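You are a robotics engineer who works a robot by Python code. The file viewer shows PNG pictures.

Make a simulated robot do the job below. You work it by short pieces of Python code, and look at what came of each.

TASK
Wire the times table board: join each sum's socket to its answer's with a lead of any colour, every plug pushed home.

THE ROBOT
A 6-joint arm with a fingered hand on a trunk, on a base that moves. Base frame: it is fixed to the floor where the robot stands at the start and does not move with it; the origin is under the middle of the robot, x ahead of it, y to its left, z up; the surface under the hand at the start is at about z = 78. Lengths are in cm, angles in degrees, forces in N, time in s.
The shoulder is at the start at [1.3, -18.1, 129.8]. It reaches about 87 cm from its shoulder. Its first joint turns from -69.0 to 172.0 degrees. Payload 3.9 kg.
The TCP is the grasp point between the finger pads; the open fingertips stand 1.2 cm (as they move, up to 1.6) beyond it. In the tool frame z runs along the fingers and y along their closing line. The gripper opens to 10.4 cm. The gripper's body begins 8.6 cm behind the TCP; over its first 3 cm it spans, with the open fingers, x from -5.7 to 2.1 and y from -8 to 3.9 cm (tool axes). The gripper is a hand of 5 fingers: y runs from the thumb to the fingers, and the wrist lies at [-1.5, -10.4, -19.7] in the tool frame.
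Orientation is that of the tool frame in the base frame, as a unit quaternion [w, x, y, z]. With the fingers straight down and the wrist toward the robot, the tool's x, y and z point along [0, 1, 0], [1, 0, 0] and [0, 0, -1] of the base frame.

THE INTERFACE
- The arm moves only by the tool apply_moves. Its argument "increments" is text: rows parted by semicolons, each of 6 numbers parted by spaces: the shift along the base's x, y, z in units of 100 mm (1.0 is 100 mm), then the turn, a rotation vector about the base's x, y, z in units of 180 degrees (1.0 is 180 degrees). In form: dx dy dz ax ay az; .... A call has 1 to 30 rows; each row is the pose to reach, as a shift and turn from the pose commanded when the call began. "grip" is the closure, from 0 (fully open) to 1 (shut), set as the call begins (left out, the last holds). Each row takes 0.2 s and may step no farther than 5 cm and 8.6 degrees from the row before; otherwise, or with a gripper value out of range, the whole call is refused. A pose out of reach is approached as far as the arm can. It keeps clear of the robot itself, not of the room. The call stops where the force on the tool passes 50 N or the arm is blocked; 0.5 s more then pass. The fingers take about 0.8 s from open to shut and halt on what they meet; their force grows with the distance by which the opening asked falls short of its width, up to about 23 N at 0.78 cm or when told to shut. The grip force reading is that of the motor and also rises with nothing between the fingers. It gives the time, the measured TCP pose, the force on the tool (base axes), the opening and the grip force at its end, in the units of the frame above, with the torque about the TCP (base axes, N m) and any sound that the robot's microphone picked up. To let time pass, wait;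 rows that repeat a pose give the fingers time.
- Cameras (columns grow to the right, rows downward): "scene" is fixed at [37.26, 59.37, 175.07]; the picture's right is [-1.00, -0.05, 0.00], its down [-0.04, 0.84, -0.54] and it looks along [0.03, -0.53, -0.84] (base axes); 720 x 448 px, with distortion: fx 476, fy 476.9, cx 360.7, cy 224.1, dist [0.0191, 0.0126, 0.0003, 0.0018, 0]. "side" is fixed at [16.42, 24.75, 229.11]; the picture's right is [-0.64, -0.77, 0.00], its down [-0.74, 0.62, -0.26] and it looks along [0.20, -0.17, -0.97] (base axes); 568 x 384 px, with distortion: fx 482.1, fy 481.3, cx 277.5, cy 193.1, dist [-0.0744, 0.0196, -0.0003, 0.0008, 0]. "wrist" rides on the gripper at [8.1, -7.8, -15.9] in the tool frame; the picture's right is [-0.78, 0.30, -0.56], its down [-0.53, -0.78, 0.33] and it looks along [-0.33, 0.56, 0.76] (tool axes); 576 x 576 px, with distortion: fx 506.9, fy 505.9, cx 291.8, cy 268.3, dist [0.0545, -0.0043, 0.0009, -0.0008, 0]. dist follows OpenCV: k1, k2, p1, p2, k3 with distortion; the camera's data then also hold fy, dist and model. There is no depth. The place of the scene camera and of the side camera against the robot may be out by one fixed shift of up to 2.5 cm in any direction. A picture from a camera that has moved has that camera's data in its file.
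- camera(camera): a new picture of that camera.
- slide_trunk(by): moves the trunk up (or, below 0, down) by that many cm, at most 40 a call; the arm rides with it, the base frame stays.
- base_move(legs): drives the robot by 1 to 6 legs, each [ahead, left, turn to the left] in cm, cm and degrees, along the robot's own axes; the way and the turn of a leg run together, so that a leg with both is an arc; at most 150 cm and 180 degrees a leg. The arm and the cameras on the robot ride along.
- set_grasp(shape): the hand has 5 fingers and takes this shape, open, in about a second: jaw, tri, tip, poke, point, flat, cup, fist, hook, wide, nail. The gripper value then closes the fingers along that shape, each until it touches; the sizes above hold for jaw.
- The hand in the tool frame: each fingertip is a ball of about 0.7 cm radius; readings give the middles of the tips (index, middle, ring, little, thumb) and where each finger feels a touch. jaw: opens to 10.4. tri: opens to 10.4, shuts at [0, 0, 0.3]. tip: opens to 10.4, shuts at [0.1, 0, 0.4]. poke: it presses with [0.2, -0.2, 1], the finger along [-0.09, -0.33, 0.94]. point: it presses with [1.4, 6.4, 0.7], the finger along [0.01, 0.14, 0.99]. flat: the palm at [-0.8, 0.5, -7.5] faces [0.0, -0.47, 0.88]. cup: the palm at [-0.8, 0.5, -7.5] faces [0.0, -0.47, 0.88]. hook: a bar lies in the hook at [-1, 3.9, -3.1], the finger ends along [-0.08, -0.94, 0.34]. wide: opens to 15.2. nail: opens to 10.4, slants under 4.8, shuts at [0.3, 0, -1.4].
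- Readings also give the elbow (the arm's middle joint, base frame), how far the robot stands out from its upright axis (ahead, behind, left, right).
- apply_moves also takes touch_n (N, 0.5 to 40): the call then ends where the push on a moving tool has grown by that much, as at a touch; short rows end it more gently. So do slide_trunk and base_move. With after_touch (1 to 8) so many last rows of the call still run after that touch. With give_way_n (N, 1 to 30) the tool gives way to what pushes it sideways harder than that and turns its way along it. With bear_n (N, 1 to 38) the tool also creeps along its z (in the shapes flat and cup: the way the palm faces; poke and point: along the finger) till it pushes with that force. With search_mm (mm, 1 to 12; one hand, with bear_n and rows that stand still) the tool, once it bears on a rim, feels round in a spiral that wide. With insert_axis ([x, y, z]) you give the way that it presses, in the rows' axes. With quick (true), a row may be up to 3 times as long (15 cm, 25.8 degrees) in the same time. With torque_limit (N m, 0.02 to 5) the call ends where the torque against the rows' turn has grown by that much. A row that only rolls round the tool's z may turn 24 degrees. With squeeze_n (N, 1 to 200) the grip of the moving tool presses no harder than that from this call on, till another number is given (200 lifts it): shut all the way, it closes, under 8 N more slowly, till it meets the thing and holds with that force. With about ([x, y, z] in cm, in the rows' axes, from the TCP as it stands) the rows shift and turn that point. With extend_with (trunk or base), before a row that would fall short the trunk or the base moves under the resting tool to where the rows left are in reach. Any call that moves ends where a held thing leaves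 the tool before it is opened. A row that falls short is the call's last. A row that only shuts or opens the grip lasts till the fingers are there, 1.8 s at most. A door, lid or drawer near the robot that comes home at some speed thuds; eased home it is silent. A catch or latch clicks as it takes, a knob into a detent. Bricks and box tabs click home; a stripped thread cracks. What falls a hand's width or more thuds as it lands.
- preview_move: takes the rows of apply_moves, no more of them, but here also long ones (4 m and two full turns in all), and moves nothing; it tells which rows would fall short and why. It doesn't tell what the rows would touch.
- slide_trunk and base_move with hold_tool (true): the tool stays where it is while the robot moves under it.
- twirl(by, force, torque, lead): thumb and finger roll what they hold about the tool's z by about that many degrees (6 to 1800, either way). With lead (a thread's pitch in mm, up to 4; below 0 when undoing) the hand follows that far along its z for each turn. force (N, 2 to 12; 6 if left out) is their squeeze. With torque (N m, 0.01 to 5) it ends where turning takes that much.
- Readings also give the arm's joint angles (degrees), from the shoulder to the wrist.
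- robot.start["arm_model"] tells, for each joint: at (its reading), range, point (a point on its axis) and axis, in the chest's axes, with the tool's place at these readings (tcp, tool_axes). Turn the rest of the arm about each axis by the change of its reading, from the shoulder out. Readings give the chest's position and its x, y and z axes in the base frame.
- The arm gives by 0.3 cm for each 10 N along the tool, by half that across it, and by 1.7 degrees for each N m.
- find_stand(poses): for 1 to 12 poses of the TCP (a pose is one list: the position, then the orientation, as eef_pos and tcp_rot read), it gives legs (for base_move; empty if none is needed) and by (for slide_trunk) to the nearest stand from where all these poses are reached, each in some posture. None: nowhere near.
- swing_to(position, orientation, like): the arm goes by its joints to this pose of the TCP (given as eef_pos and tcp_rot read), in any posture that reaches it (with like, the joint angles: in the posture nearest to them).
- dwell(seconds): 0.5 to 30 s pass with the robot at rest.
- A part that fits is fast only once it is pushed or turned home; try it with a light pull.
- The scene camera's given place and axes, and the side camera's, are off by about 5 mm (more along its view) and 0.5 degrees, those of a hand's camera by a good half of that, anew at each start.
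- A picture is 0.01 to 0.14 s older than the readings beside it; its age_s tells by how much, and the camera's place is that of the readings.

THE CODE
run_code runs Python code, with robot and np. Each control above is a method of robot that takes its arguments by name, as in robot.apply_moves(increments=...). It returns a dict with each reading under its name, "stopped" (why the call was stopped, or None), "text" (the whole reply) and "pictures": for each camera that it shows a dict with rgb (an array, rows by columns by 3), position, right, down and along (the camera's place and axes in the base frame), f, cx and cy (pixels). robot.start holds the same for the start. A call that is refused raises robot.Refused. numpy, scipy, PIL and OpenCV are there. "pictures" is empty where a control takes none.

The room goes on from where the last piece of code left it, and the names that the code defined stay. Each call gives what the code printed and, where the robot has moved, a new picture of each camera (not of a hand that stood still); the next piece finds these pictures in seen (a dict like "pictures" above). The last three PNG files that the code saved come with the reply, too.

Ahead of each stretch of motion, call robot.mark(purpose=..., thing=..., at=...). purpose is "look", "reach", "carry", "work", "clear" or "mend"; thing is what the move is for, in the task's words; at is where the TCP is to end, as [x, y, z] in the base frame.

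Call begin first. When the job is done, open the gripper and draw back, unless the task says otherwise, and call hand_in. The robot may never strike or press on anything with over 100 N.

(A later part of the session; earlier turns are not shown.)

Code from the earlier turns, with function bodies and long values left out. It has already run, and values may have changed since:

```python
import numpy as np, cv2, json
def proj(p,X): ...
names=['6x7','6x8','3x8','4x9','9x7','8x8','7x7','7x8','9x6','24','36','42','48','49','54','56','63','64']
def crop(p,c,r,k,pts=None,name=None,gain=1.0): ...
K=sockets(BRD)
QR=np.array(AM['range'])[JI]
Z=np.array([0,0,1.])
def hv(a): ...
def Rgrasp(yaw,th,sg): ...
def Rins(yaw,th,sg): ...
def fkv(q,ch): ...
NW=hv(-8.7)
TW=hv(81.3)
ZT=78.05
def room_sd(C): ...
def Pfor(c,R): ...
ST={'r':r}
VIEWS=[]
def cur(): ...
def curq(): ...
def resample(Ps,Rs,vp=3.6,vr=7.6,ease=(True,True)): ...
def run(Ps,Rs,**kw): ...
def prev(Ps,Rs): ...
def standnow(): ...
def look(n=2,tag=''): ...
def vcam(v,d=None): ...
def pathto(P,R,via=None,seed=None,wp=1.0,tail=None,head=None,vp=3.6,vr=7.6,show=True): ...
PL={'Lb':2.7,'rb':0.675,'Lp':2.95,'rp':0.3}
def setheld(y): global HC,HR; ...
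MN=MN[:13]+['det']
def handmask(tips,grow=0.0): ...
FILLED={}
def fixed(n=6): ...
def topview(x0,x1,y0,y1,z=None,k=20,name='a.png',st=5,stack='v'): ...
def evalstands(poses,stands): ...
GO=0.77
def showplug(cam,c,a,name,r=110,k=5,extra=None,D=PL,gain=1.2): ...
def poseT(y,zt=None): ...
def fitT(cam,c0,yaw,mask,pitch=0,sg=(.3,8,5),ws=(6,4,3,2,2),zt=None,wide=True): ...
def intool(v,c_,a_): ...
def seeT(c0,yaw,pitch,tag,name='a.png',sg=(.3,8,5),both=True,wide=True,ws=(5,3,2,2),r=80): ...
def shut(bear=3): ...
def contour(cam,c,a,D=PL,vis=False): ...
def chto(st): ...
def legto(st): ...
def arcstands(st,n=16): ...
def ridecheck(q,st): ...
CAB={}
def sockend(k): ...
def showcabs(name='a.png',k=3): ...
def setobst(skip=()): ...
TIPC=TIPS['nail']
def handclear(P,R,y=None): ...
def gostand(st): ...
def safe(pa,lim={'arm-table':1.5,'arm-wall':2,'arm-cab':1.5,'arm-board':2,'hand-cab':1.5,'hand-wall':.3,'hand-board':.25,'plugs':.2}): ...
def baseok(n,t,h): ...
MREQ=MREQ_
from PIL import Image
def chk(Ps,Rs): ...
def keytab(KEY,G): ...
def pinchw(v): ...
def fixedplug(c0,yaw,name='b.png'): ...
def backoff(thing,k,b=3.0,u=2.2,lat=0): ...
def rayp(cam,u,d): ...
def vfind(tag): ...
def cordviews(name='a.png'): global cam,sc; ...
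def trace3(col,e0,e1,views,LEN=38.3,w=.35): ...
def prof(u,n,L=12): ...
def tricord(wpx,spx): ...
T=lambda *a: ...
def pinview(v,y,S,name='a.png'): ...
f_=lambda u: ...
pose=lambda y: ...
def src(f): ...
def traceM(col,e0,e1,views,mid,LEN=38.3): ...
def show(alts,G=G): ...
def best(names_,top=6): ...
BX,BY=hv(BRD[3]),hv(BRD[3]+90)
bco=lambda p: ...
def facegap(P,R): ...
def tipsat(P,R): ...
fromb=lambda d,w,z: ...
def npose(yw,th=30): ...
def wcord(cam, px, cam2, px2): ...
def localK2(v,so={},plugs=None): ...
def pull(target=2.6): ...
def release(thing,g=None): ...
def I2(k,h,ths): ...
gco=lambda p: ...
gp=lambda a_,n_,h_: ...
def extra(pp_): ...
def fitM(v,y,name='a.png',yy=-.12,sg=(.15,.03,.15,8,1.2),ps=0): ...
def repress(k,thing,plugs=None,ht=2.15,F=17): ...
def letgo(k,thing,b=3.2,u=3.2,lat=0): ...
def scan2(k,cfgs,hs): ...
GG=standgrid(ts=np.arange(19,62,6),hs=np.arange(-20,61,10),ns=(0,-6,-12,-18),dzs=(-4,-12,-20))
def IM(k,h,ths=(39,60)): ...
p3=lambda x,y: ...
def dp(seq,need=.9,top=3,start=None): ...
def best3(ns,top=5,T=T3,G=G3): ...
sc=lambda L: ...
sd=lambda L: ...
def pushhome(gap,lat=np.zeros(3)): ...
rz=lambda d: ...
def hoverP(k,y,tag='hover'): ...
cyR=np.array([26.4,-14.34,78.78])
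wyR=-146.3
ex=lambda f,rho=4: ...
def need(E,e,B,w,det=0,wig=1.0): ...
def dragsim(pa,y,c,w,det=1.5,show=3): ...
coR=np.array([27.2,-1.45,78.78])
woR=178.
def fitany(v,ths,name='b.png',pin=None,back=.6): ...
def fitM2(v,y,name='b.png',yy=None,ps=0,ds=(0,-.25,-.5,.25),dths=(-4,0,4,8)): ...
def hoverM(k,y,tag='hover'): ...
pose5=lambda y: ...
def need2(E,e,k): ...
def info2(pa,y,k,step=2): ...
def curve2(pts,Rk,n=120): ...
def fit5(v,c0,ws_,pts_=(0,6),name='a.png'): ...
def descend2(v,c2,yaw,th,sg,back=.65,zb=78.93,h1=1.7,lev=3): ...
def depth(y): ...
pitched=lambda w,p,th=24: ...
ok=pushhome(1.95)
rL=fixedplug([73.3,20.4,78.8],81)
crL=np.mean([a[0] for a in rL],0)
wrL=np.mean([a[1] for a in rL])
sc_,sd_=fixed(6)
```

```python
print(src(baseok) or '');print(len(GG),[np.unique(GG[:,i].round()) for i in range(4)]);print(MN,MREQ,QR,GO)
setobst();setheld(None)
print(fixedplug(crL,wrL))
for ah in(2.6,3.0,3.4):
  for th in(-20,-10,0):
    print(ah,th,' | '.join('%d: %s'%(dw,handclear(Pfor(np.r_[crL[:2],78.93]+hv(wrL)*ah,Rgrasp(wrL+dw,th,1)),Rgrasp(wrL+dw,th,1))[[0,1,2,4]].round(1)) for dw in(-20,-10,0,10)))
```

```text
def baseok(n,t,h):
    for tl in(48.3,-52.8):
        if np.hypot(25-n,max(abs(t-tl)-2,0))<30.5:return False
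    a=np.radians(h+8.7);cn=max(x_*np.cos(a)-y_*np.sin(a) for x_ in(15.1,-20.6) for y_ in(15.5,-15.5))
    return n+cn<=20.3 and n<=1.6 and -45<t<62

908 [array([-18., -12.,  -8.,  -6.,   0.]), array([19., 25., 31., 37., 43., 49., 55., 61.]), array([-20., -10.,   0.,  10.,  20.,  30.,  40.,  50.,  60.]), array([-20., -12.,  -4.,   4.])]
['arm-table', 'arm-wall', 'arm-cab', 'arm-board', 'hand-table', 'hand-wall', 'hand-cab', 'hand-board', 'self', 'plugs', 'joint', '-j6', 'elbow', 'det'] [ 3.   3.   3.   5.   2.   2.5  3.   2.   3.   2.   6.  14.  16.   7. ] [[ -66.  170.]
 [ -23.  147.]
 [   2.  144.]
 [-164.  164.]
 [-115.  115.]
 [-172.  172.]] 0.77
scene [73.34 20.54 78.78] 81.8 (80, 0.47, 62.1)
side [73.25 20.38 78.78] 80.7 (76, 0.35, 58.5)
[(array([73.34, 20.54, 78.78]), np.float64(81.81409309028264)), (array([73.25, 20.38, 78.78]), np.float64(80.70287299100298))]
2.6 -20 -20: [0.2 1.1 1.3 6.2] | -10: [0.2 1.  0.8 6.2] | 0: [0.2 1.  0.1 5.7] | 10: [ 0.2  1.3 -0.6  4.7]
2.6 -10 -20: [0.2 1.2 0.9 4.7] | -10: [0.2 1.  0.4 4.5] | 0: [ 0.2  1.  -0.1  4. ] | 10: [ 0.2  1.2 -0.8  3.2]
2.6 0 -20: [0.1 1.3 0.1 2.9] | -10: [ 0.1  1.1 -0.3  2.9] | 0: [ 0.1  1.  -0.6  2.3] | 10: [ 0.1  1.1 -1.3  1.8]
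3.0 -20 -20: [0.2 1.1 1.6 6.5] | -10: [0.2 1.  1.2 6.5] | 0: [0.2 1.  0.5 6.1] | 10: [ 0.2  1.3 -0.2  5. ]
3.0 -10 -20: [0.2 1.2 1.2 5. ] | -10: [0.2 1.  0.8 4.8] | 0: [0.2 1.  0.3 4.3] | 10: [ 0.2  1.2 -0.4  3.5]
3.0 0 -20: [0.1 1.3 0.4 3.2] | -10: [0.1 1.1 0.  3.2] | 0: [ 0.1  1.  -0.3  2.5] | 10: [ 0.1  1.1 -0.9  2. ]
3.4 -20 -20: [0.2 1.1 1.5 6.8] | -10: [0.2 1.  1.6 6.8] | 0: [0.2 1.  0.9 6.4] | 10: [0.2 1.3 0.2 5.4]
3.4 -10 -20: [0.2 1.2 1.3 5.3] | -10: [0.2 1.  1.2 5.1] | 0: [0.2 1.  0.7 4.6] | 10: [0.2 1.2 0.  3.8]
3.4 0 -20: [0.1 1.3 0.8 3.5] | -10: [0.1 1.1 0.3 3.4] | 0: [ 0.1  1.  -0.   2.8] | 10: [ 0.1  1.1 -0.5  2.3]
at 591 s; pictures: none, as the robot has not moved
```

```python
st0=standnow();print(st0)
SS=[tuple(st0[:3])+(z,) for z in(-18,-13,-8,-3,2)]+[(-6,49,20,z) for z in(-13,-8,-4)]+[(-6,55,20,z) for z in(-13,-8,-4,4)]+[(-4,43,10,-8),(-2,37,10,-8),(0,37,0,-8),(0,31,10,-8)]
print([baseok(*s[:3]) for s in SS])
pinp=np.r_[crL[:2],78.93]+hv(wrL)*3.2
PO={}
RA=Rgrasp(70,-12,1);PO['pin']=(Pfor(pinp,RA),RA)
for yw,th in((80,0),(80,25),(80,45),(100,25),(100,45),(120,30),(120,50)):
    R=Rgrasp(yw,th,1);PO['top %d %d'%(yw,th)]=(Pfor(np.array([71,36,119.]),R),R)
for yw in(120,135,150,165):
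    R=Rgrasp(yw,-10,1);PO['lay %d'%yw]=(Pfor(np.array([42,38,78.93]),R),R)
    R=Rgrasp(yw,25,1);PO['grip %d'%yw]=(Pfor(np.array([45,36,78.93]),R),R)
for h in(-45,-35,-25,-15):
    R=Rins(h,25,1);PO['ins %d'%h]=(Pfor(K[9]+Z*5,R),R)
for yw in(-110,-95,-80,-65,-50):
    R=Rgrasp(yw,42,-1);PO['R %d'%yw]=(Pfor(np.array([71,28,78.93]),R),R)
R=Rins(-50,42,-1);PO['3x8']=(Pfor(K[2]+Z*5,R),R)
SC_,QQ_=evalstands(list(PO.values()),SS)
print(' '*12,' '.join('%5d'%i for i in range(len(SS))))
for n,s,q in zip(PO,SC_,QQ_):print('%-12s'%n,' '.join('%5.1f'%x for x in s),q[2].round())
```

```text
[-6.42 42.45 15.1  -7.95]
[np.True_, np.True_, np.True_, np.True_, np.True_, True, True, True, True, True, True, True, False, False, False, False]
                 0     1     2     3     4     5     6     7     8     9    10    11    12    13    14    15
pin            2.2   2.5  -9.0  -9.0  -9.0   2.4   2.9   1.8   2.6   2.9   2.2  -9.0   1.3   1.5  -9.0   0.9 [0. 0. 0. 0. 0. 0.]
top 80 0       2.3   2.1   2.3   2.3   2.1   0.7   0.9   1.3   0.2   0.5   0.9   2.1   1.9   1.3  -9.0   0.2 [  76.   -2.   59.  -17. -101.   19.]
top 80 25      1.8   2.0   2.4   2.8   2.7   0.9   1.5   2.1   0.8   1.6   2.4   3.6   2.1   1.7   0.3   1.0 [  69.    6.   76.    9. -101.   34.]
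top 80 45      2.8   3.2   3.4   3.3   3.1   3.1   3.8   3.7   3.4   3.1   2.9   2.8   2.8   2.0   0.9   1.2 [ 60.  14.  86.  29. -92.  48.]
top 100 25     2.0   2.0   2.4   2.9   3.3   1.0   1.6   2.3   0.9   1.7   2.5   3.9   2.0   2.1   1.3   1.6 [  73.   11.   69.   27. -101.   19.]
top 100 45     2.7   3.1   3.6   3.9   3.8   2.7   3.6   4.1   2.7   3.7   3.7   3.6   3.2   2.8   1.7   2.0 [ 67.  19.  72.  49. -93.  30.]
top 120 30    -9.0   2.5   2.5   2.7   2.7   0.9   1.4   1.9   0.6   1.1   1.7   2.7   2.1   2.2   2.0   2.3 [  82.   15.   48.   43. -100.    0.]
top 120 50    -9.0  -9.0   1.7   1.7   1.8   1.6   1.6   1.6   1.1   1.5   1.7   1.8   1.6   1.5   1.5   1.4 [ 86.  20.  33.  60. -96.   3.]
lay 120       -9.0  -9.0  -7.0  -6.2  -5.5  -1.3  -1.4  -1.4   0.9   1.6   1.6   0.8  -9.0  -9.0  -9.0  -9.0 [ -7. -21. 119. -14. -72. -28.]
grip 120       1.0   1.5   1.1   0.8   0.5   1.1   1.9   2.3  -9.0   0.8   1.6   2.3  -0.1  -3.7  -7.2  -7.3 [ -2.  15. 113.  42. -75.   1.]
lay 135       -6.4  -5.8  -5.2  -4.7  -4.2   0.9   0.5   0.2   0.6   1.3   1.9   1.7  -7.3  -9.0  -9.0  -9.0 [ -6. -13. 121.   0. -78. -39.]
grip 135       0.6   1.9   1.5   1.1   0.8   1.6   1.9   1.9   0.3   1.5   1.9   1.9   0.4  -2.6  -5.8  -6.0 [  4.  18. 107.  53. -82. -12.]
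lay 150       -3.9  -3.6  -3.3  -3.0  -2.8   1.3   2.0   1.4   0.0   1.1   1.8   2.6  -5.5  -9.0  -9.0  -9.0 [ -4.  -6. 121.  14. -84. -48.]
grip 150       0.3   1.7   1.5   1.2   0.9   1.7   1.7   1.7   1.6   1.7   1.7   1.7   0.5  -1.9  -4.3  -4.6 [ 10.  18. 100.  59. -92. -25.]
lay 165       -1.5  -1.6  -1.6  -1.6  -1.6   1.4   2.0   2.4  -9.0   1.0   1.8   3.1  -3.9  -9.0  -9.0  -9.0 [ -2.   0. 119.  27. -89. -57.]
grip 165       0.2   1.3   1.3   1.0   0.7   1.3   1.3   1.3   1.3   1.3   1.3   1.5   0.3  -1.5  -3.1  -3.2 [  17.   16.   92.   61. -102.  -38.]
ins -45       -0.2  -0.3  -0.4  -0.3  -0.2   0.9   1.3   1.5  -9.0   0.6   1.1   1.4  -2.4  -6.5  -9.0  -9.0 [ -5.   6. 112. -27. -42. -41.]
ins -35        1.3   1.1   0.7   0.5   0.3  -9.0   0.7   0.8  -9.0  -9.0   0.7   0.8  -0.5  -5.0  -9.0  -9.0 [ -9.  13. 116. -11. -39. -49.]
ins -25        1.2   1.4   1.6   1.5   1.1  -9.0   0.3   0.4  -9.0  -9.0   0.5   0.7   0.9  -2.7  -6.4  -7.3 [-12.  22. 118.   4. -35. -56.]
ins -15        0.7   1.1   1.4   1.7   1.3  -9.0  -9.0  -9.0  -9.0  -9.0  -9.0   1.0   1.7  -0.2  -3.9  -4.8 [-14.  32. 118.  21. -29. -64.]
R -110        -9.0  -9.0  -9.0  -9.0  -9.0   2.3   0.1  -9.0   2.4   2.0  -9.0  -9.0  -9.0  -9.0  -9.0  -9.0 [0. 0. 0. 0. 0. 0.]
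R -95          1.6   1.6  -9.0  -9.0  -9.0   1.5   1.5   1.8   1.8   1.7   1.8  -9.0   0.3  -9.0  -9.0  -9.0 [0. 0. 0. 0. 0. 0.]
R -80          0.9   0.8   1.0  -9.0  -9.0   1.1   1.0   1.1   1.8   1.6   1.5  -9.0   0.2  -0.0  -0.3   0.0 [ 41.  -1.  36. -53. -48.  17.]
R -65          0.5   0.3   0.3   0.7  -9.0   1.2   1.1   1.0   1.7   1.9   1.7   0.9  -0.6  -1.2  -1.1  -1.1 [ 34.   1.  50. -38. -42.  -6.]
R -50          0.5   0.4   0.4   0.5   0.3   1.5   1.5   1.3   1.9   2.0   2.0   0.7  -0.6  -1.6  -1.6  -1.9 [ 30.   4.  60. -16. -39. -32.]
3x8            0.8   1.5   1.8   0.5  -9.0   1.1   2.0   1.4   1.5   2.3   1.5  -9.0   1.2   0.3  -0.2  -0.3 [  39.    9.   49.  -49. -101.  161.]
at 591 s; pictures: none, as the robot has not moved
```

```python
SS=[(n,t,h,z) for n,h in((-6,20),(-6,12),(-6,28)) for t in(50,53,56) for z in(-6,-3,3) if baseok(n,t,h)]
PO={}
PO['pin']=(Pfor(pinp,RA),RA)
R=Rgrasp(90,40,1);PO['top']=(Pfor(np.array([71,36,119.]),R),R)
R=Rgrasp(150,-10,1);PO['lay']=(Pfor(np.array([42,38,78.93]),R),R)
R=Rgrasp(150,25,1);PO['grip']=(Pfor(np.array([45,36,78.93]),R),R)
for h in(-55,-45,-35):
    R=Rins(h,25,1);PO['i%d'%h]=(Pfor(K[9]+Z*5,R),R)
for yw in(-100,-70):
    R=Rgrasp(yw,42,-1);PO['R%d'%yw]=(Pfor(np.array([71,28,78.93]),R),R)
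for k in(2,1,0):
    R=Rins(-50,42,-1);PO[names[k]]=(Pfor(K[k]+Z*5,R),R)
    R=Rins(-50,60,-1);PO[names[k]+'p']=(Pfor(K[k]+Z*2.2,R),R)
R=Rgrasp(wyR,40,-1);PO['yR']=(Pfor(cyR,R),R)
R=Rgrasp(woR,38,-1);PO['oR']=(Pfor(coR,R),R)
SC_,QQ_=evalstands(list(PO.values()),SS)
print(' '*18,' '.join('%5s'%n for n in PO))
for s,sc1 in zip(SS,SC_.T):print('%-18s'%str(s),' '.join('%5.1f'%x for x in sc1))
```

```text
pin   top   lay  grip  i-55  i-45  i-35 R-100  R-70   3x8  3x8p   6x8  6x8p   6x7  6x7p    yR    oR
(-6, 50, 20, -6)     2.9   3.8   2.1   1.7   2.0   1.3   0.7   2.0   1.1   1.8   2.0   1.6   1.8   1.1   1.7  -9.0   0.4
(-6, 50, 20, -3)     1.2   3.9   1.8   1.7   2.1   1.4   0.8   0.1   1.1   1.2   2.3   0.9   2.6   0.4   2.0  -9.0   1.7
(-6, 50, 20, 3)     -9.0   3.9   1.1   1.7   1.9   1.5   0.7  -9.0   1.5  -9.0   0.8  -9.0  -9.0  -9.0  -9.0   3.0   2.1
(-6, 53, 20, -6)     2.9   3.7   1.8   1.7   1.7   1.1   0.6   1.9   1.4   1.9   2.3   1.7   2.0   1.4   1.8  -9.0  -9.0
(-6, 53, 20, -3)     1.5   3.6   2.2   1.7   1.9   1.2   0.7   1.1   1.4   1.3   2.3   1.1   2.8   0.7   2.3  -9.0   1.7
(-6, 53, 20, 3)     -9.0   3.5   2.1   1.7   2.2   1.4   0.8  -9.0   1.5  -9.0   0.6  -9.0   0.1  -9.0  -9.0   2.8   2.8
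(-6, 56, 20, -6)     2.9   3.4   1.3   1.7   1.4   0.8  -9.0   2.0   1.8   1.9   2.3   1.8   2.2   1.6   1.9  -9.0  -9.0
(-6, 56, 20, -3)     1.6   3.3   1.8   1.7   1.7   1.1   0.7   1.7   1.7   1.4   2.3   1.2   3.1   0.9   2.6   0.4   1.7
(-6, 56, 20, 3)     -9.0   3.2   2.7   1.7   2.1   1.4   1.0  -9.0   1.4   0.0   0.0  -9.0   0.1  -9.0  -9.0   2.6   2.9
(-6, 50, 12, -6)    -9.0   3.4   0.1   1.7   0.6   1.6   1.3  -9.0   0.7   1.9   2.3   1.4   2.3   0.7   1.2   0.2  -9.0
(-6, 50, 12, -3)    -9.0   3.9   0.0   1.7   0.5   1.4   1.3  -9.0   0.9   1.1   1.7   0.6   1.0  -9.0  -9.0   2.1   0.3
(-6, 50, 12, 3)     -9.0   3.9  -0.2   1.7   0.6   1.1   0.5  -9.0  -9.0  -9.0  -9.0  -9.0  -9.0  -9.0  -9.0   2.6   1.9
(-6, 53, 12, -6)    -9.0   3.4   1.5   1.7   1.7   1.5   1.0  -9.0   0.8   2.1   2.3   1.7   2.5   1.1   1.8  -9.0   0.5
(-6, 53, 12, -3)    -9.0   3.9   1.2   1.7   1.5   1.4   1.0  -9.0   1.0   1.3   1.7   0.9   1.3   0.2  -9.0   2.0   1.0
(-6, 53, 12, 3)     -9.0   4.2   0.7   1.7   1.3   1.0   0.0  -9.0  -9.0  -9.0  -9.0  -9.0  -9.0  -9.0  -9.0   2.6   2.5
(-6, 56, 12, -6)    -9.0   3.5   2.3   1.7   1.8   1.2   0.6   0.9   1.1   2.2   2.3   1.9   2.6   1.4   2.1   0.4   1.4
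(-6, 56, 12, -3)    -9.0   4.0   2.4   1.7   1.9   1.2   0.5  -9.0   1.2   1.5   1.5   1.1   1.3   0.5   0.6   2.0   1.7
(-6, 56, 12, 3)     -9.0   4.6   1.7   1.7   1.8   0.7  -9.0  -9.0  -9.0  -9.0  -9.0  -9.0  -9.0  -9.0  -9.0   2.5   2.8
(-6, 50, 28, -6)     2.9   2.3   1.3   1.7   1.6   0.9  -9.0   2.0   2.1   1.1   1.0   1.2   0.7   1.0   0.6  -9.0  -9.0
(-6, 50, 28, -3)     2.9   2.1   1.8   1.7   1.9   1.3   0.9   2.1   2.0   0.6   1.9   0.6   1.6   0.4   1.5  -9.0  -9.0
(-6, 50, 28, 3)     -9.0   1.9   2.5   1.7   2.6   1.9   1.5  -9.0   1.8  -9.0   1.8  -9.0   1.4  -9.0   0.9   2.1   2.9
(-6, 53, 28, -6)     2.9   1.8   0.8   1.5   1.1  -9.0  -9.0   2.1   2.4   0.9   1.4   1.1   0.9   1.1   0.7  -9.0  -9.0
(-6, 53, 28, -3)     2.9   1.5   1.3   1.7   1.7   1.1   0.4   2.1   2.3   0.6   2.2   0.6   1.8   0.5   1.6  -9.0  -9.0
(-6, 53, 28, 3)     -9.0   1.2   2.2   1.7   2.4   1.8   1.5  -9.0   2.1  -9.0   2.0  -9.0   1.6  -9.0   1.2   2.3   2.9
(-6, 56, 28, -6)     2.9  -0.5   0.2   1.2   0.2  -9.0  -9.0   2.1   2.4   0.8   1.8   1.1   1.2   1.2   0.9  -9.0  -9.0
(-6, 56, 28, -3)     2.9   0.6   0.9   1.7   1.3   0.6  -9.0   2.1   2.3   0.5   2.3   0.6   2.1   0.6   1.7  -9.0  -9.0
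(-6, 56, 28, 3)     -9.0   0.0   1.8   1.7   2.2   1.7   1.5  -9.0   2.1  -9.0   2.2  -9.0   1.8  -9.0   1.5   2.4   2.9
at 591 s; pictures: none, as the robot has not moved
```

```python
stA=(-6.2,54,18,-5)
ridecheck(curq(),stA)
ss=arcstands(stA);q=curq()
for s_ in ss[::3]:
    p,r_,_,_=fkv(q[None],chto(s_)[0]);print(p[0].round(1),handclear(p[0],r_[0]).round(1))
print(legto(stA))
```

```text
ride: arm-table 8.4, arm-wall 38.5, arm-cab 37.9, arm-board 11.2, hand-table 5.8, hand-wall 25.3, hand-cab 35.4, hand-board 3.7, self 3.5, plugs 2.7 | base ok True max n -6.2 [[52.3, 17.9, 87.1], [53.4, 22.6, 87.1], [54.5, 27.2, 87.1], [55.5, 31.9, 87.1]]
[52.3 17.9 87.1] [ 5.8 26.1  3.7  2.7  2.8]
[53.  20.7 87.1] [ 5.8 25.9  3.7  3.4  3.7]
[53.6 23.5 87.1] [ 5.8 25.7  3.7  5.3  5.6]
[54.3 26.3 87.1] [ 5.8 25.5  3.7  7.2  7.5]
[54.9 29.1 87.1] [ 5.8 25.4  3.9  9.5  9.9]
[55.5 31.9 87.1] [ 5.8 25.3  4.7 12.1 12.5]
[5.13, 10.35, 2.9]
at 591 s; pictures: none, as the robot has not moved
```

```python
robot.mark(purpose='reach',thing='red lead (left plug)',at=[55.5,31.9,90.0])
rr=gostand(stA)
RA=Rgrasp(70,-12,1);Ppre=Pfor(pinp,RA)+Z*4.5+hv(81)*1.0
print(handclear(Ppre,RA))
pa=pathto(Ppre,RA,tail=Z*3);print(safe(pa))
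for p,R in list(zip(*pa))[::2]:print(p.round(1),handclear(p,R).round(1))
```

```text
t 593.1 stop None P [55.54, 31.68, 87.15] F [0.5, -0.1, 0.2] T [0.01, 0.03, -0.03] w 2.46 0.1 q [-16.  18. 118. -28. -36. -29.]
    stops so far : 1
t 594.2 stop None P [55.36, 31.88, 90.04] F [0.4, 0.7, 0.0] T [0.01, 0.03, 0.02] w 2.46 0.1 q [-16.  17. 117. -27. -36. -30.]
    stops so far : 1
stand [-6.56 54.49 18.2  -5.01]
[ 4.66  1.03  2.38 16.89  6.56]
q0 [-17.  18. 116. -27. -35. -28.] q1 [ 42.  21.  51. -11. -65.  27.]
arm-table 9.6, arm-wall 10.0, arm-cab 33.2, arm-board 12.7, hand-table 7.7, hand-wall 1.0, hand-cab 35.0, hand-board 3.8, self 3.1, plugs 8.2, joint 27.6, -j6 34.9, elbow 51.1, det 8.3
[[55.4, 31.9, 90.0], [57.8, 30.9, 89.4], [60.1, 29.9, 88.7], [62.4, 28.9, 88.1], [64.8, 27.9, 87.5], [67.3, 26.9, 86.8], [69.7, 26.0, 86.1], [72.1, 25.0, 85.4]]
15 rows; preview: every row is in reach
True
[56.  31.6 89.9] [ 8.9 24.6  7.1 12.6 12.5]
[58.8 30.4 89.1] [10.1 21.   6.4 11.6 11.2]
[62.1 29.1 88.2] [10.  16.6  5.7 11.4  9.7]
[65.4 27.7 87.3] [ 9.2 12.   5.2 12.2  8.4]
[68.7 26.4 86.4] [ 8.5  7.5  4.7 13.7  7.6]
[71.8 25.1 85.5] [ 7.9  3.5  4.1 15.9  7.5]
[73.9 24.1 84.8] [ 7.3  1.   3.6 17.6  7.2]
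[73.9 24.1 82.1] [ 4.7  1.   2.4 16.9  6.6]
at 594 s; pictures: scene, wrist, side
```

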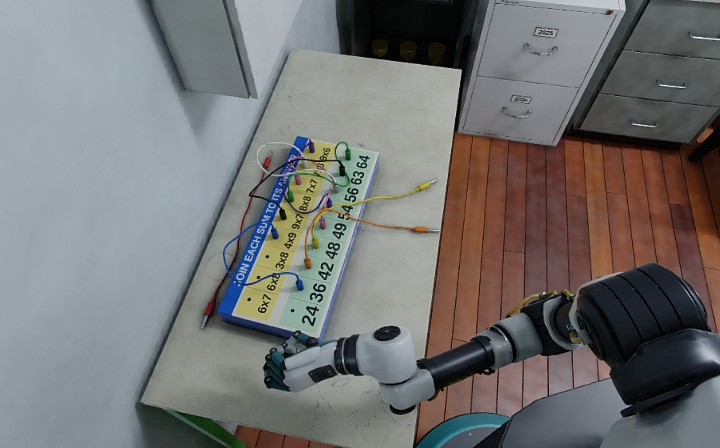

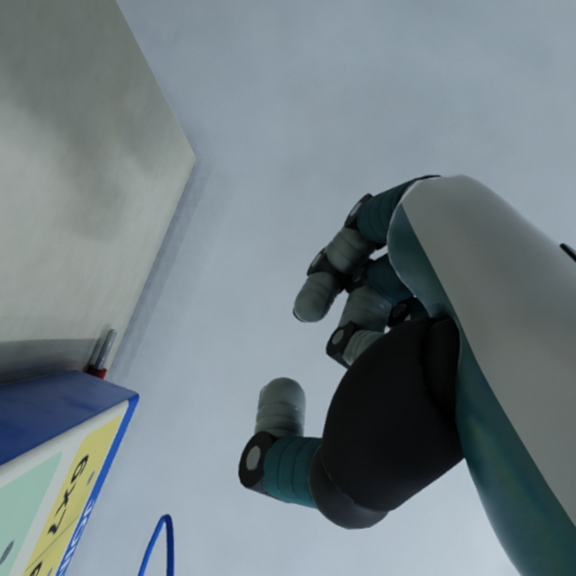

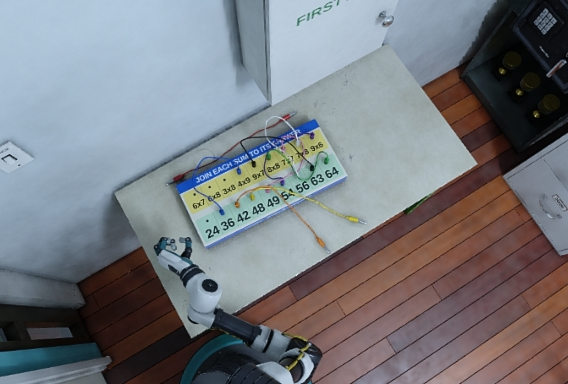

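```python
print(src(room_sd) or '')
v=look(3,'wall check');cam=vcam(v)
o=cv2.resize(np.clip(v['rgb']*1.3,0,255).astype(np.uint8),None,fx=2,fy=2,interpolation=cv2.INTER_CUBIC)
for n_,col in((75.3,(255,255,0)),(76.3,(255,0,0))):
    for u in proj(cam,np.array([NW*n_+TW*t+Z*ZT for t in np.arange(30,52,1.)])):cv2.circle(o,(int(u[0]*2+.5),int(u[1]*2+.5)),2,col,-1)
for u in proj(cam,np.array([crL+hv(wrL)*s for s in(1.35,4.35)]+[[69.8,22.2,83.12]])):cv2.circle(o,(int(u[0]*2+.5),int(u[1]*2+.5)),3,(0,255,0),-1)
Image.fromarray(o[200:1000,:700]).save('a.png')
sc_,sd_=fixed(6)
ims=[]
for cam2 in(sc_,sd_):
    o,(x0,y0,k)=crop(cam2,proj(cam2,NW*76+TW*45+Z*ZT),50,7,gain=1.1)
    for n_,col in((75.3,(255,255,0)),(76.3,(255,0,0))):
        for u in proj(cam2,np.array([NW*n_+TW*t+Z*ZT for t in np.arange(30,52,2.)])):cv2.circle(o,(int((u[0]-x0+.5)*k),int((u[1]-y0+.5)*k)),2,col,-1)
    ims.append(o)
Image.fromarray(np.hstack(ims)).save('b.png')
```

```text
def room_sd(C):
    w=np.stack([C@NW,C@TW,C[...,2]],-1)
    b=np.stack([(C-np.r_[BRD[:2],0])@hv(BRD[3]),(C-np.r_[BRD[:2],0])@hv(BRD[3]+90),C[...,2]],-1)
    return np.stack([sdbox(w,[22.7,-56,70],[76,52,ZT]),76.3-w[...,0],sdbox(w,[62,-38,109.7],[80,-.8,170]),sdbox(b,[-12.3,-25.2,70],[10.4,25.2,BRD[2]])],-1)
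at 594 s; pictures: a.png, b.png
```

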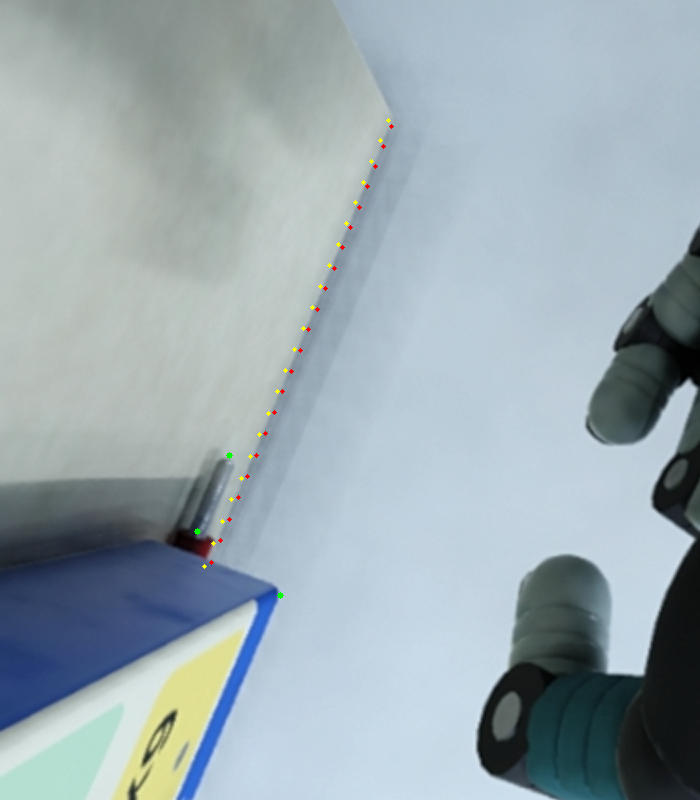

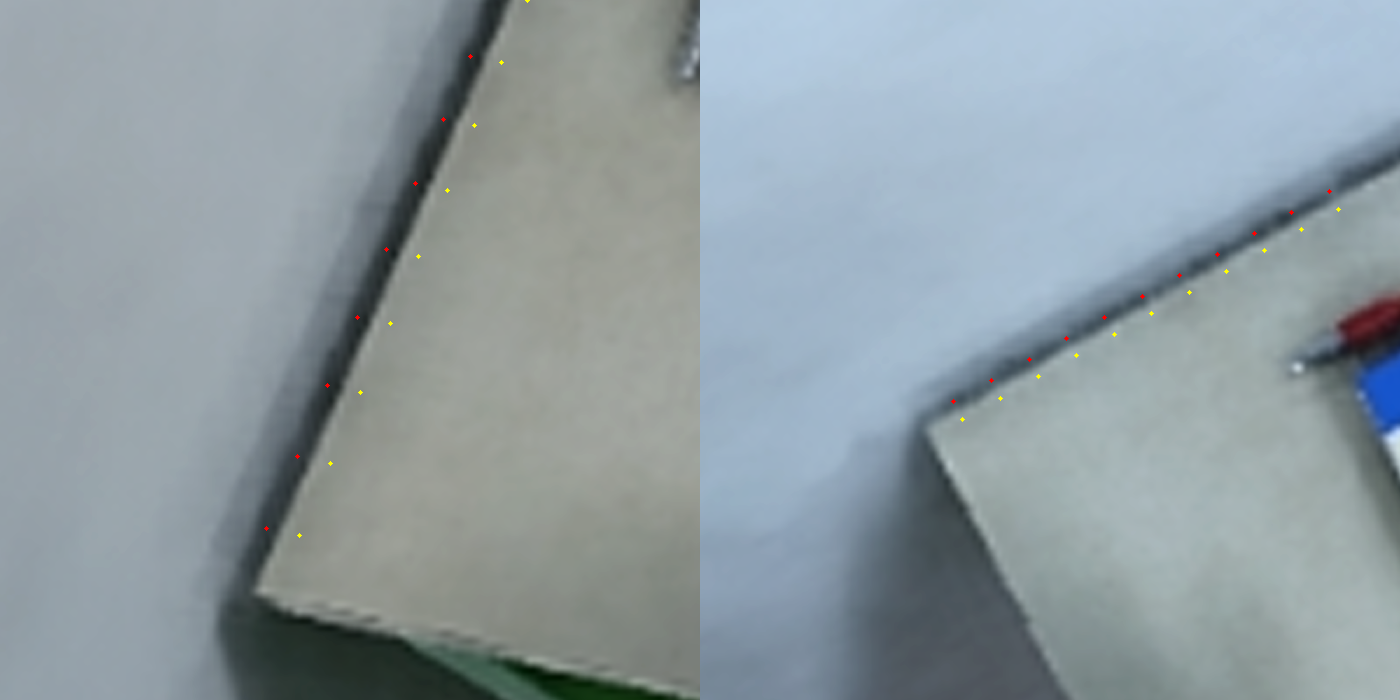

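```python
Ppre=Pfor(pinp,RA)+Z*3.6+hv(81)*.8-NW*.5
print(handclear(Ppre,RA))
pa=pathto(Ppre,RA,tail=Z*2.5+hv(95)*1.2,vp=3.0)
if safe(pa):
    robot.mark(purpose='reach',thing='red lead (left plug)',at=Ppre.round(1).tolist())
    rr=run(*pa,grip=.82)
    c2,a2,yT=seeT(crL,wrL,0,'red L pin',r=90)
```

```text
[ 3.76  1.53  1.98 16.04  6.12]
q0 [-17.  18. 116. -27. -35. -28.] q1 [ 40.  20.  52. -12. -64.  28.]
arm-table 9.4, arm-wall 10.8, arm-cab 34.4, arm-board 12.5, hand-table 6.3, hand-wall 1.8, hand-cab 36.5, hand-board 3.5, self 3.0, plugs 8.0, joint 27.6, -j6 34.9, elbow 51.9, det 8.3
[[55.4, 31.9, 90.0], [57.7, 31.0, 89.2], [59.9, 30.1, 88.4], [62.2, 29.3, 87.6], [64.5, 28.5, 86.8], [66.8, 27.6, 85.9], [69.2, 26.8, 85.0], [71.5, 25.9, 84.2]]
15 rows; preview: every row is in reach
t 598.3 stop None P [73.52, 24.04, 81.09] F [0.4, -0.7, -0.5] T [0.01, -0.03, -0.03] w 1.89 0.1 q [ 40.  20.  48. -12. -59.  29.]
    joints allow a turn about the tool's z of : [30.0, -50.0]
    stops so far : 1
red L pin plug [73.11 20.59 78.89] yaw 82.1 pitch -4.9 (50, 0.6, 31.7) in tool [ -2.62   0.97   2.81 -16.77 -11.9 ]
at 598 s; pictures: scene, wrist, side, a.png
```

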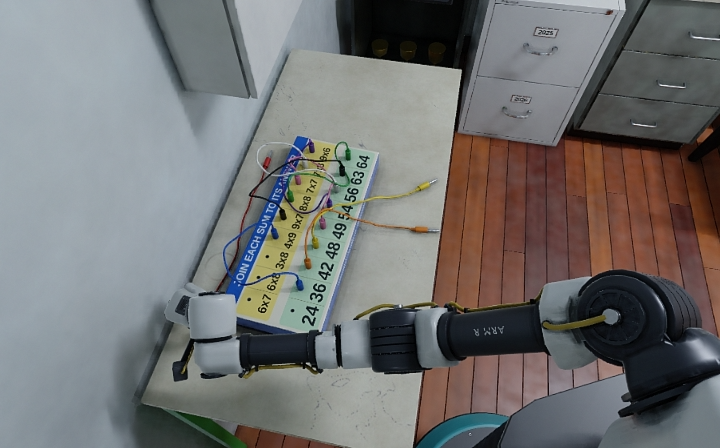

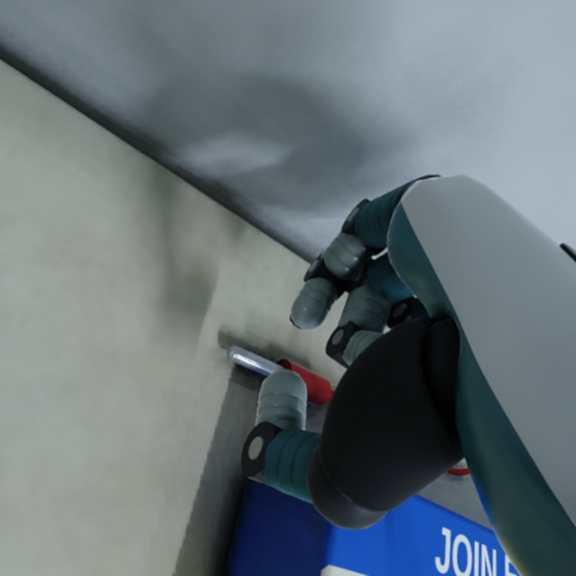

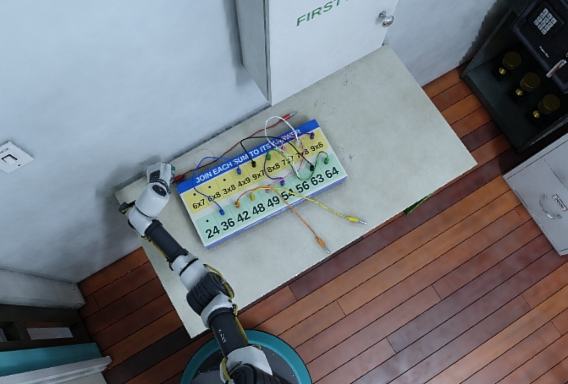

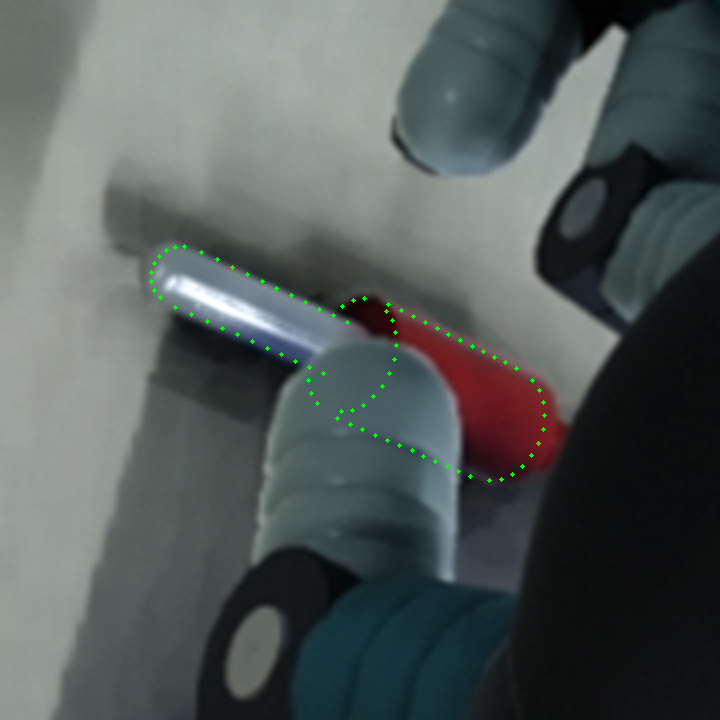

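```python
v2=VIEWS[-1];v1=VIEWS[-2];ims=[]
for v_ in(v1,v2):
    cam=vcam(v_)
    for cc,aa,col in((c2,a2,0),(crL,hv(wrL),1)):
        o,(x0,y0,k)=crop(cam,proj(cam,crL+hv(wrL)*2.8),36,9,gain=1.5);X,_,_,V=contour(cam,cc,aa,PL,True)
        for u in proj(cam,X[V]):cv2.circle(o,(int(round((u[0]-x0+.5)*k-.5)),int(round((u[1]-y0+.5)*k-.5))),2,(0,255,0),-1)
        ims.append(o)
Image.fromarray(np.vstack([np.hstack(ims[:2]),np.hstack(ims[2:])])).save('a.png')
print(c2+a2*3.2,crL+hv(wrL)*3.2,ST['r']['fingertips'],TIPC)
```

```text
[73.55 23.75 79.16] [73.78 23.6  78.78] [[0.28, 1.66, -1.32], [-0.9, -0.46, -4.63], [-2.46, -0.68, -5.47], [-3.69, -0.86, -6.17], [0.31, -1.66, -1.51]] [ 0.2  -0.1  -1.42]
at 598 s; pictures: a.png
```

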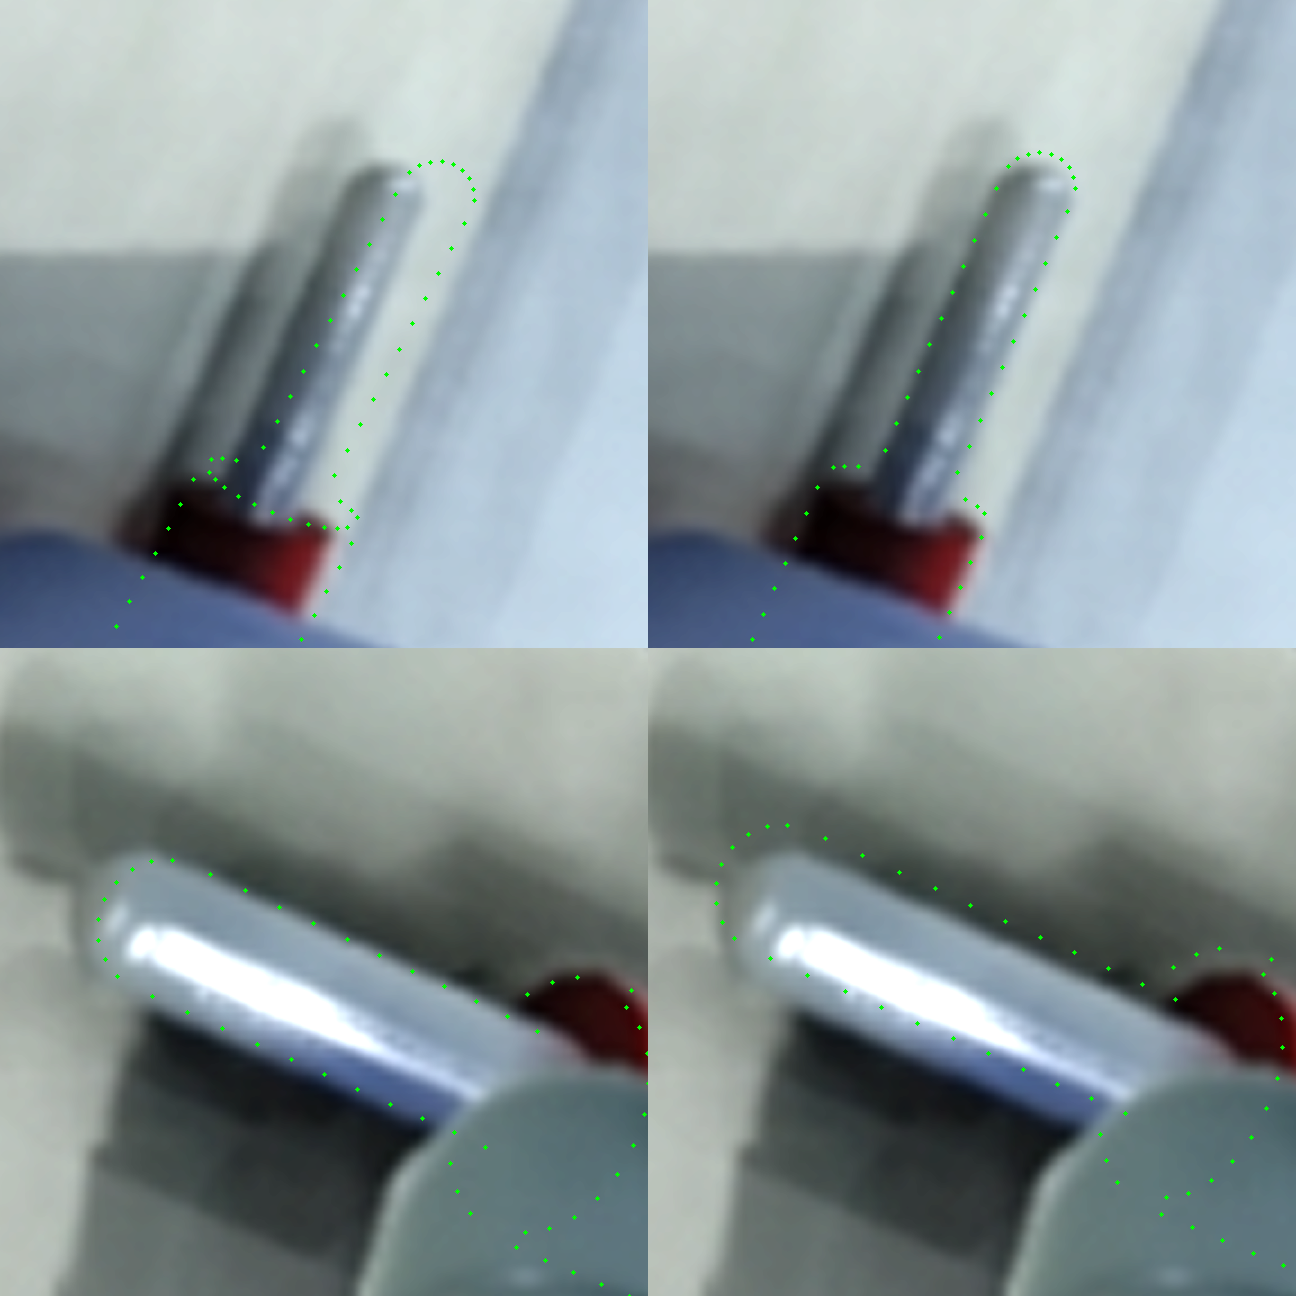

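```python
cam=vcam(v2);mk=handmask(v2['tips'],.06);yT,qq=fitT(cam,crL,wrL,mk[0]|mk[1],0,(.3,3,.2));c2,a2=poseT(yT);print(yT,qq)
gp=c2+a2*3.0
robot.mark(purpose='reach',thing='red lead (left plug)',at=Pfor(np.r_[gp[:2],78.93],RA).round(1).tolist())
rr=descend2(v2,gp,71,-12,1,back=0)
v=look(2,'pin down');showplug(vcam(v),c2,a2,'a.png',90,5)
```

```text
[73.09 20.25 80.34 -0.02] (46, 0.63, 28.1)
clear [ 0.1  1.3  0.7 13.6  4.7] y axis z 0.052
t 601.1 stop None P [73.74, 22.76, 77.63] F [-0.9, -0.1, 0.3] T [0.02, -0.02, -0.03] w 1.89 0.0 q [ 40.  20.  39. -16. -49.  33.]
    joints allow a turn about the tool's z of : [30.0, -50.0]
    stops so far : 1
[73.6  22.69 77.59] [[75.43, 22.76, 78.94], [72.31, 23.91, 78.96]]
at 601 s; pictures: scene, wrist, side, a.png
```

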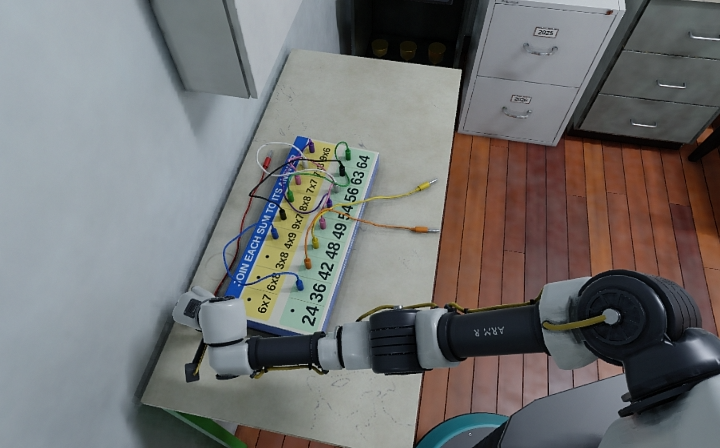

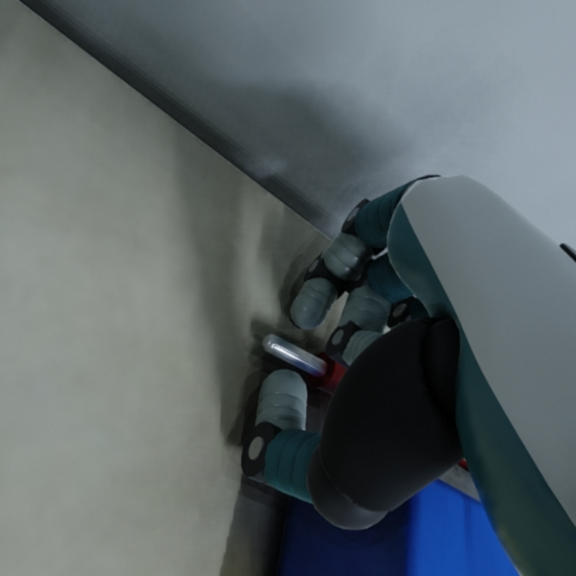

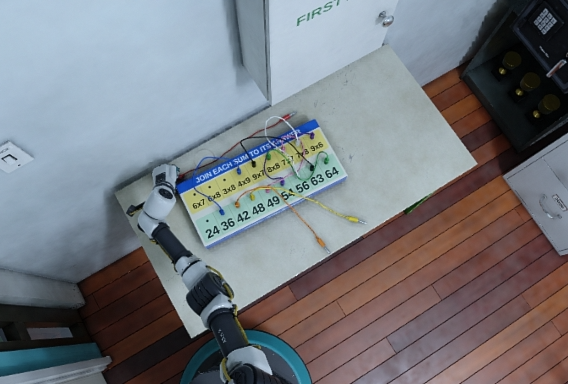

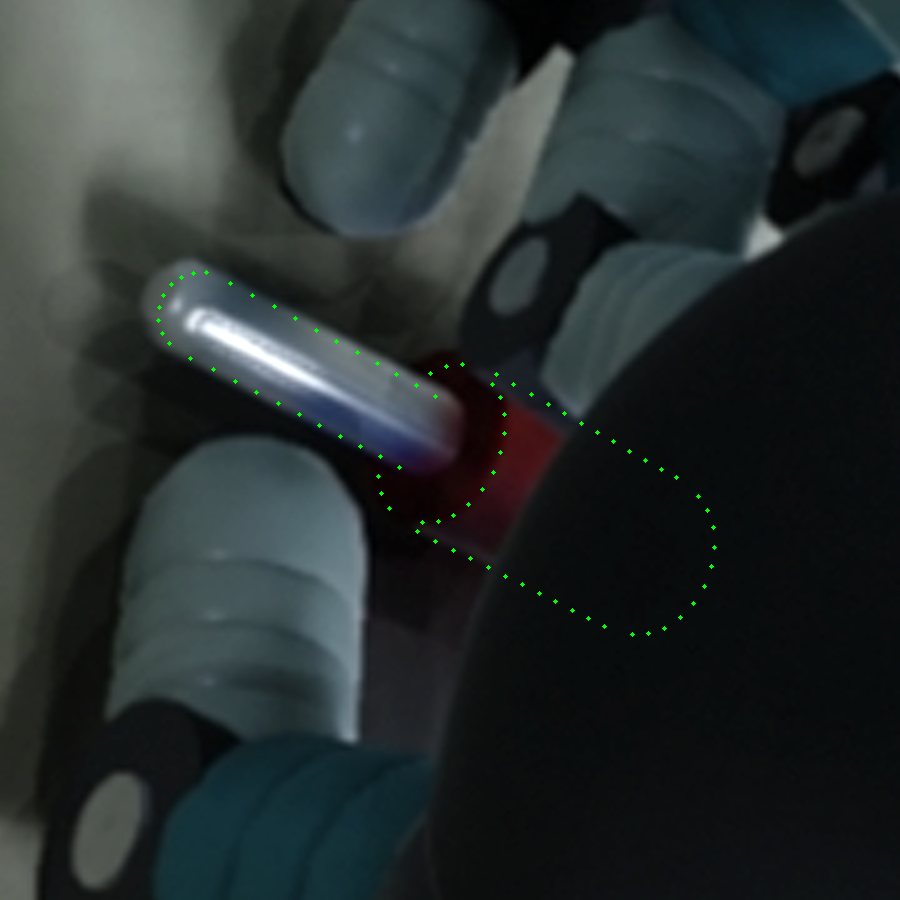

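```python
rr=shut(3.5)
v=look(3,'pin held');showplug(vcam(v),c2,a2,'a.png',90,5)
print(intool(v,c2,a2))
```

```text
t 603.6 stop None P [73.85, 22.64, 77.42] F [-0.1, -1.0, 4.4] T [0.06, -0.02, 0.0] w 0.09 5.1 q [ 40.  20.  38. -16. -48.  33.]
    mean force : [-0.41, -0.3, 4.01]
    touch : [[0.45, 0.0, -0.9], None, None, None, [0.29, -0.59, -1.23]]
    joints allow a turn about the tool's z of : [30.0, -40.0]
    stops so far : 1
[0.4, 0.51, -1.41] [0.37, -1.08, -1.57] [[74.49566171826909, 23.144644378892167, 78.73782206553629], [72.98952810354062, 23.673221894460834, 78.82008593743754]]
[ -2.61   0.42  -0.61 -12.72  -9.61]
at 604 s; pictures: scene, wrist, side, a.png
```

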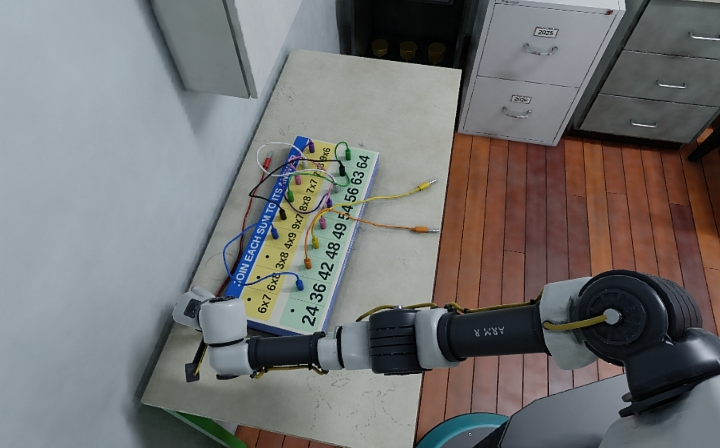

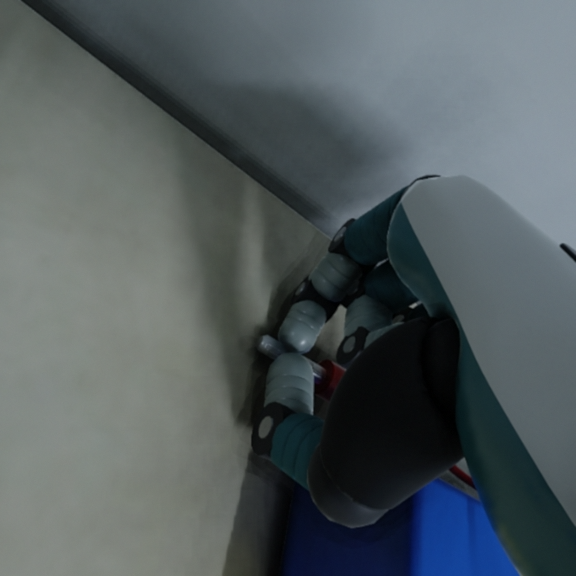

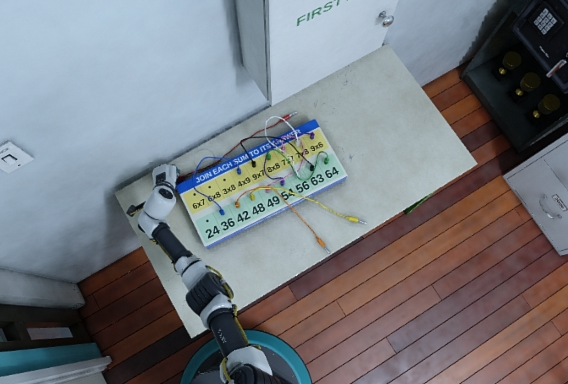

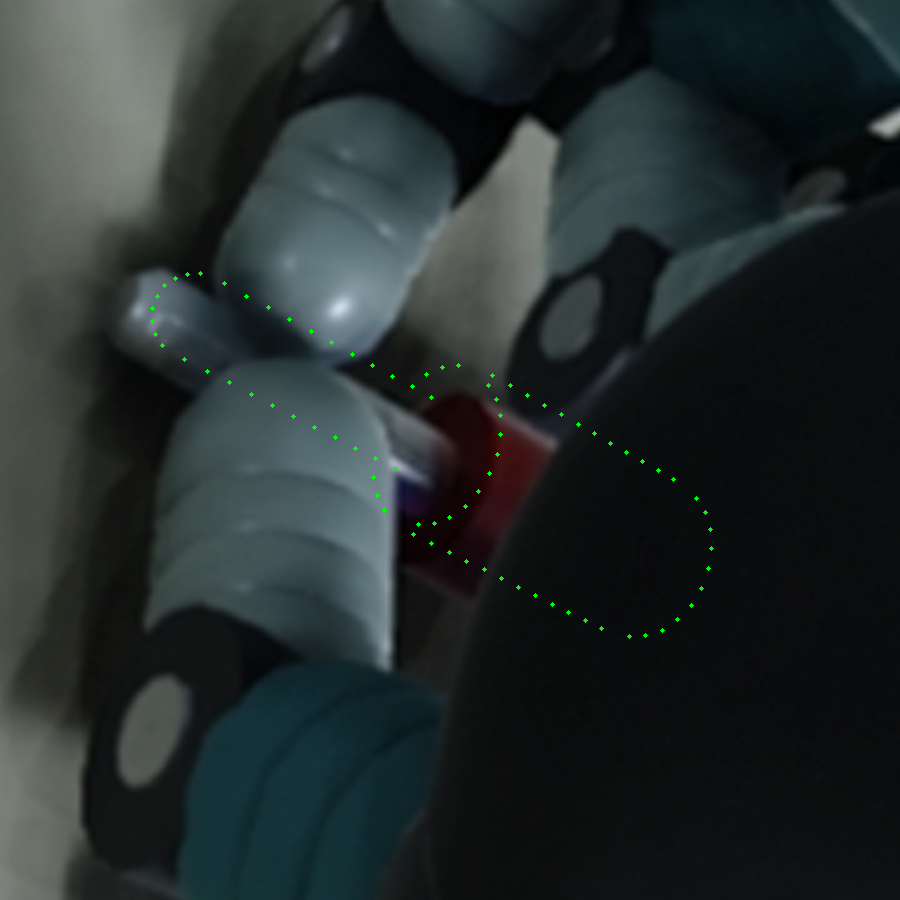

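```python
Pa,Ra=cur()
Rb=rz(10)@Ra
Pb=Pa+np.array([-.2,11.5,.75])
pa=resample(*curve2([Pa,Pa+np.array([.15,1.2,.35]),Pa+np.array([.3,6,.6]),Pb],[Ra,Ra,rz(4)@Ra,Rb]),vp=1.6,vr=4)
chk(*pa);prev(*pa)
robot.mark(purpose='carry',thing='red lead: draw it out from behind the board',at=Pb.round(1).tolist())
rr=run(*pa,squeeze_n=5)
print(rr['fingertips'][0],rr['fingertips'][4])
v=look(3,'pin dragged');crop(vcam(v),(305,365),90,5,name='a.png',gain=1.4);
```

```text
arm-table 10.5, arm-wall 10.6, arm-cab 34.1, arm-board 6.8, hand-table 0.1, hand-wall 1.0, hand-cab 37.6, hand-board 1.2, self 4.3, plugs 6.2, joint 33.9, -j6 47.1, elbow 36.3, det 18.4
hand [ 0.1   1.02  1.22 14.15  5.25] q end [ 38.  11.  47. -20. -52.  27.]
10 rows; preview: every row is in reach
t 606.1 stop None P [73.5, 34.27, 78.12] F [0.7, 0.0, 1.0] T [0.04, 0.04, -0.02] w 0.0 4.9 q [ 38.  11.  49. -20. -53.  27.]
    touch : [[0.3, 0.03, -1.08], None, None, None, [0.2, -0.53, -1.16]]
    joints allow a turn about the tool's z of : [40.0, -60.0]
    stops so far : 1
[0.37, 0.5, -1.27] [0.37, -1.08, -1.57]
at 606 s; pictures: scene, wrist, side, a.png
```

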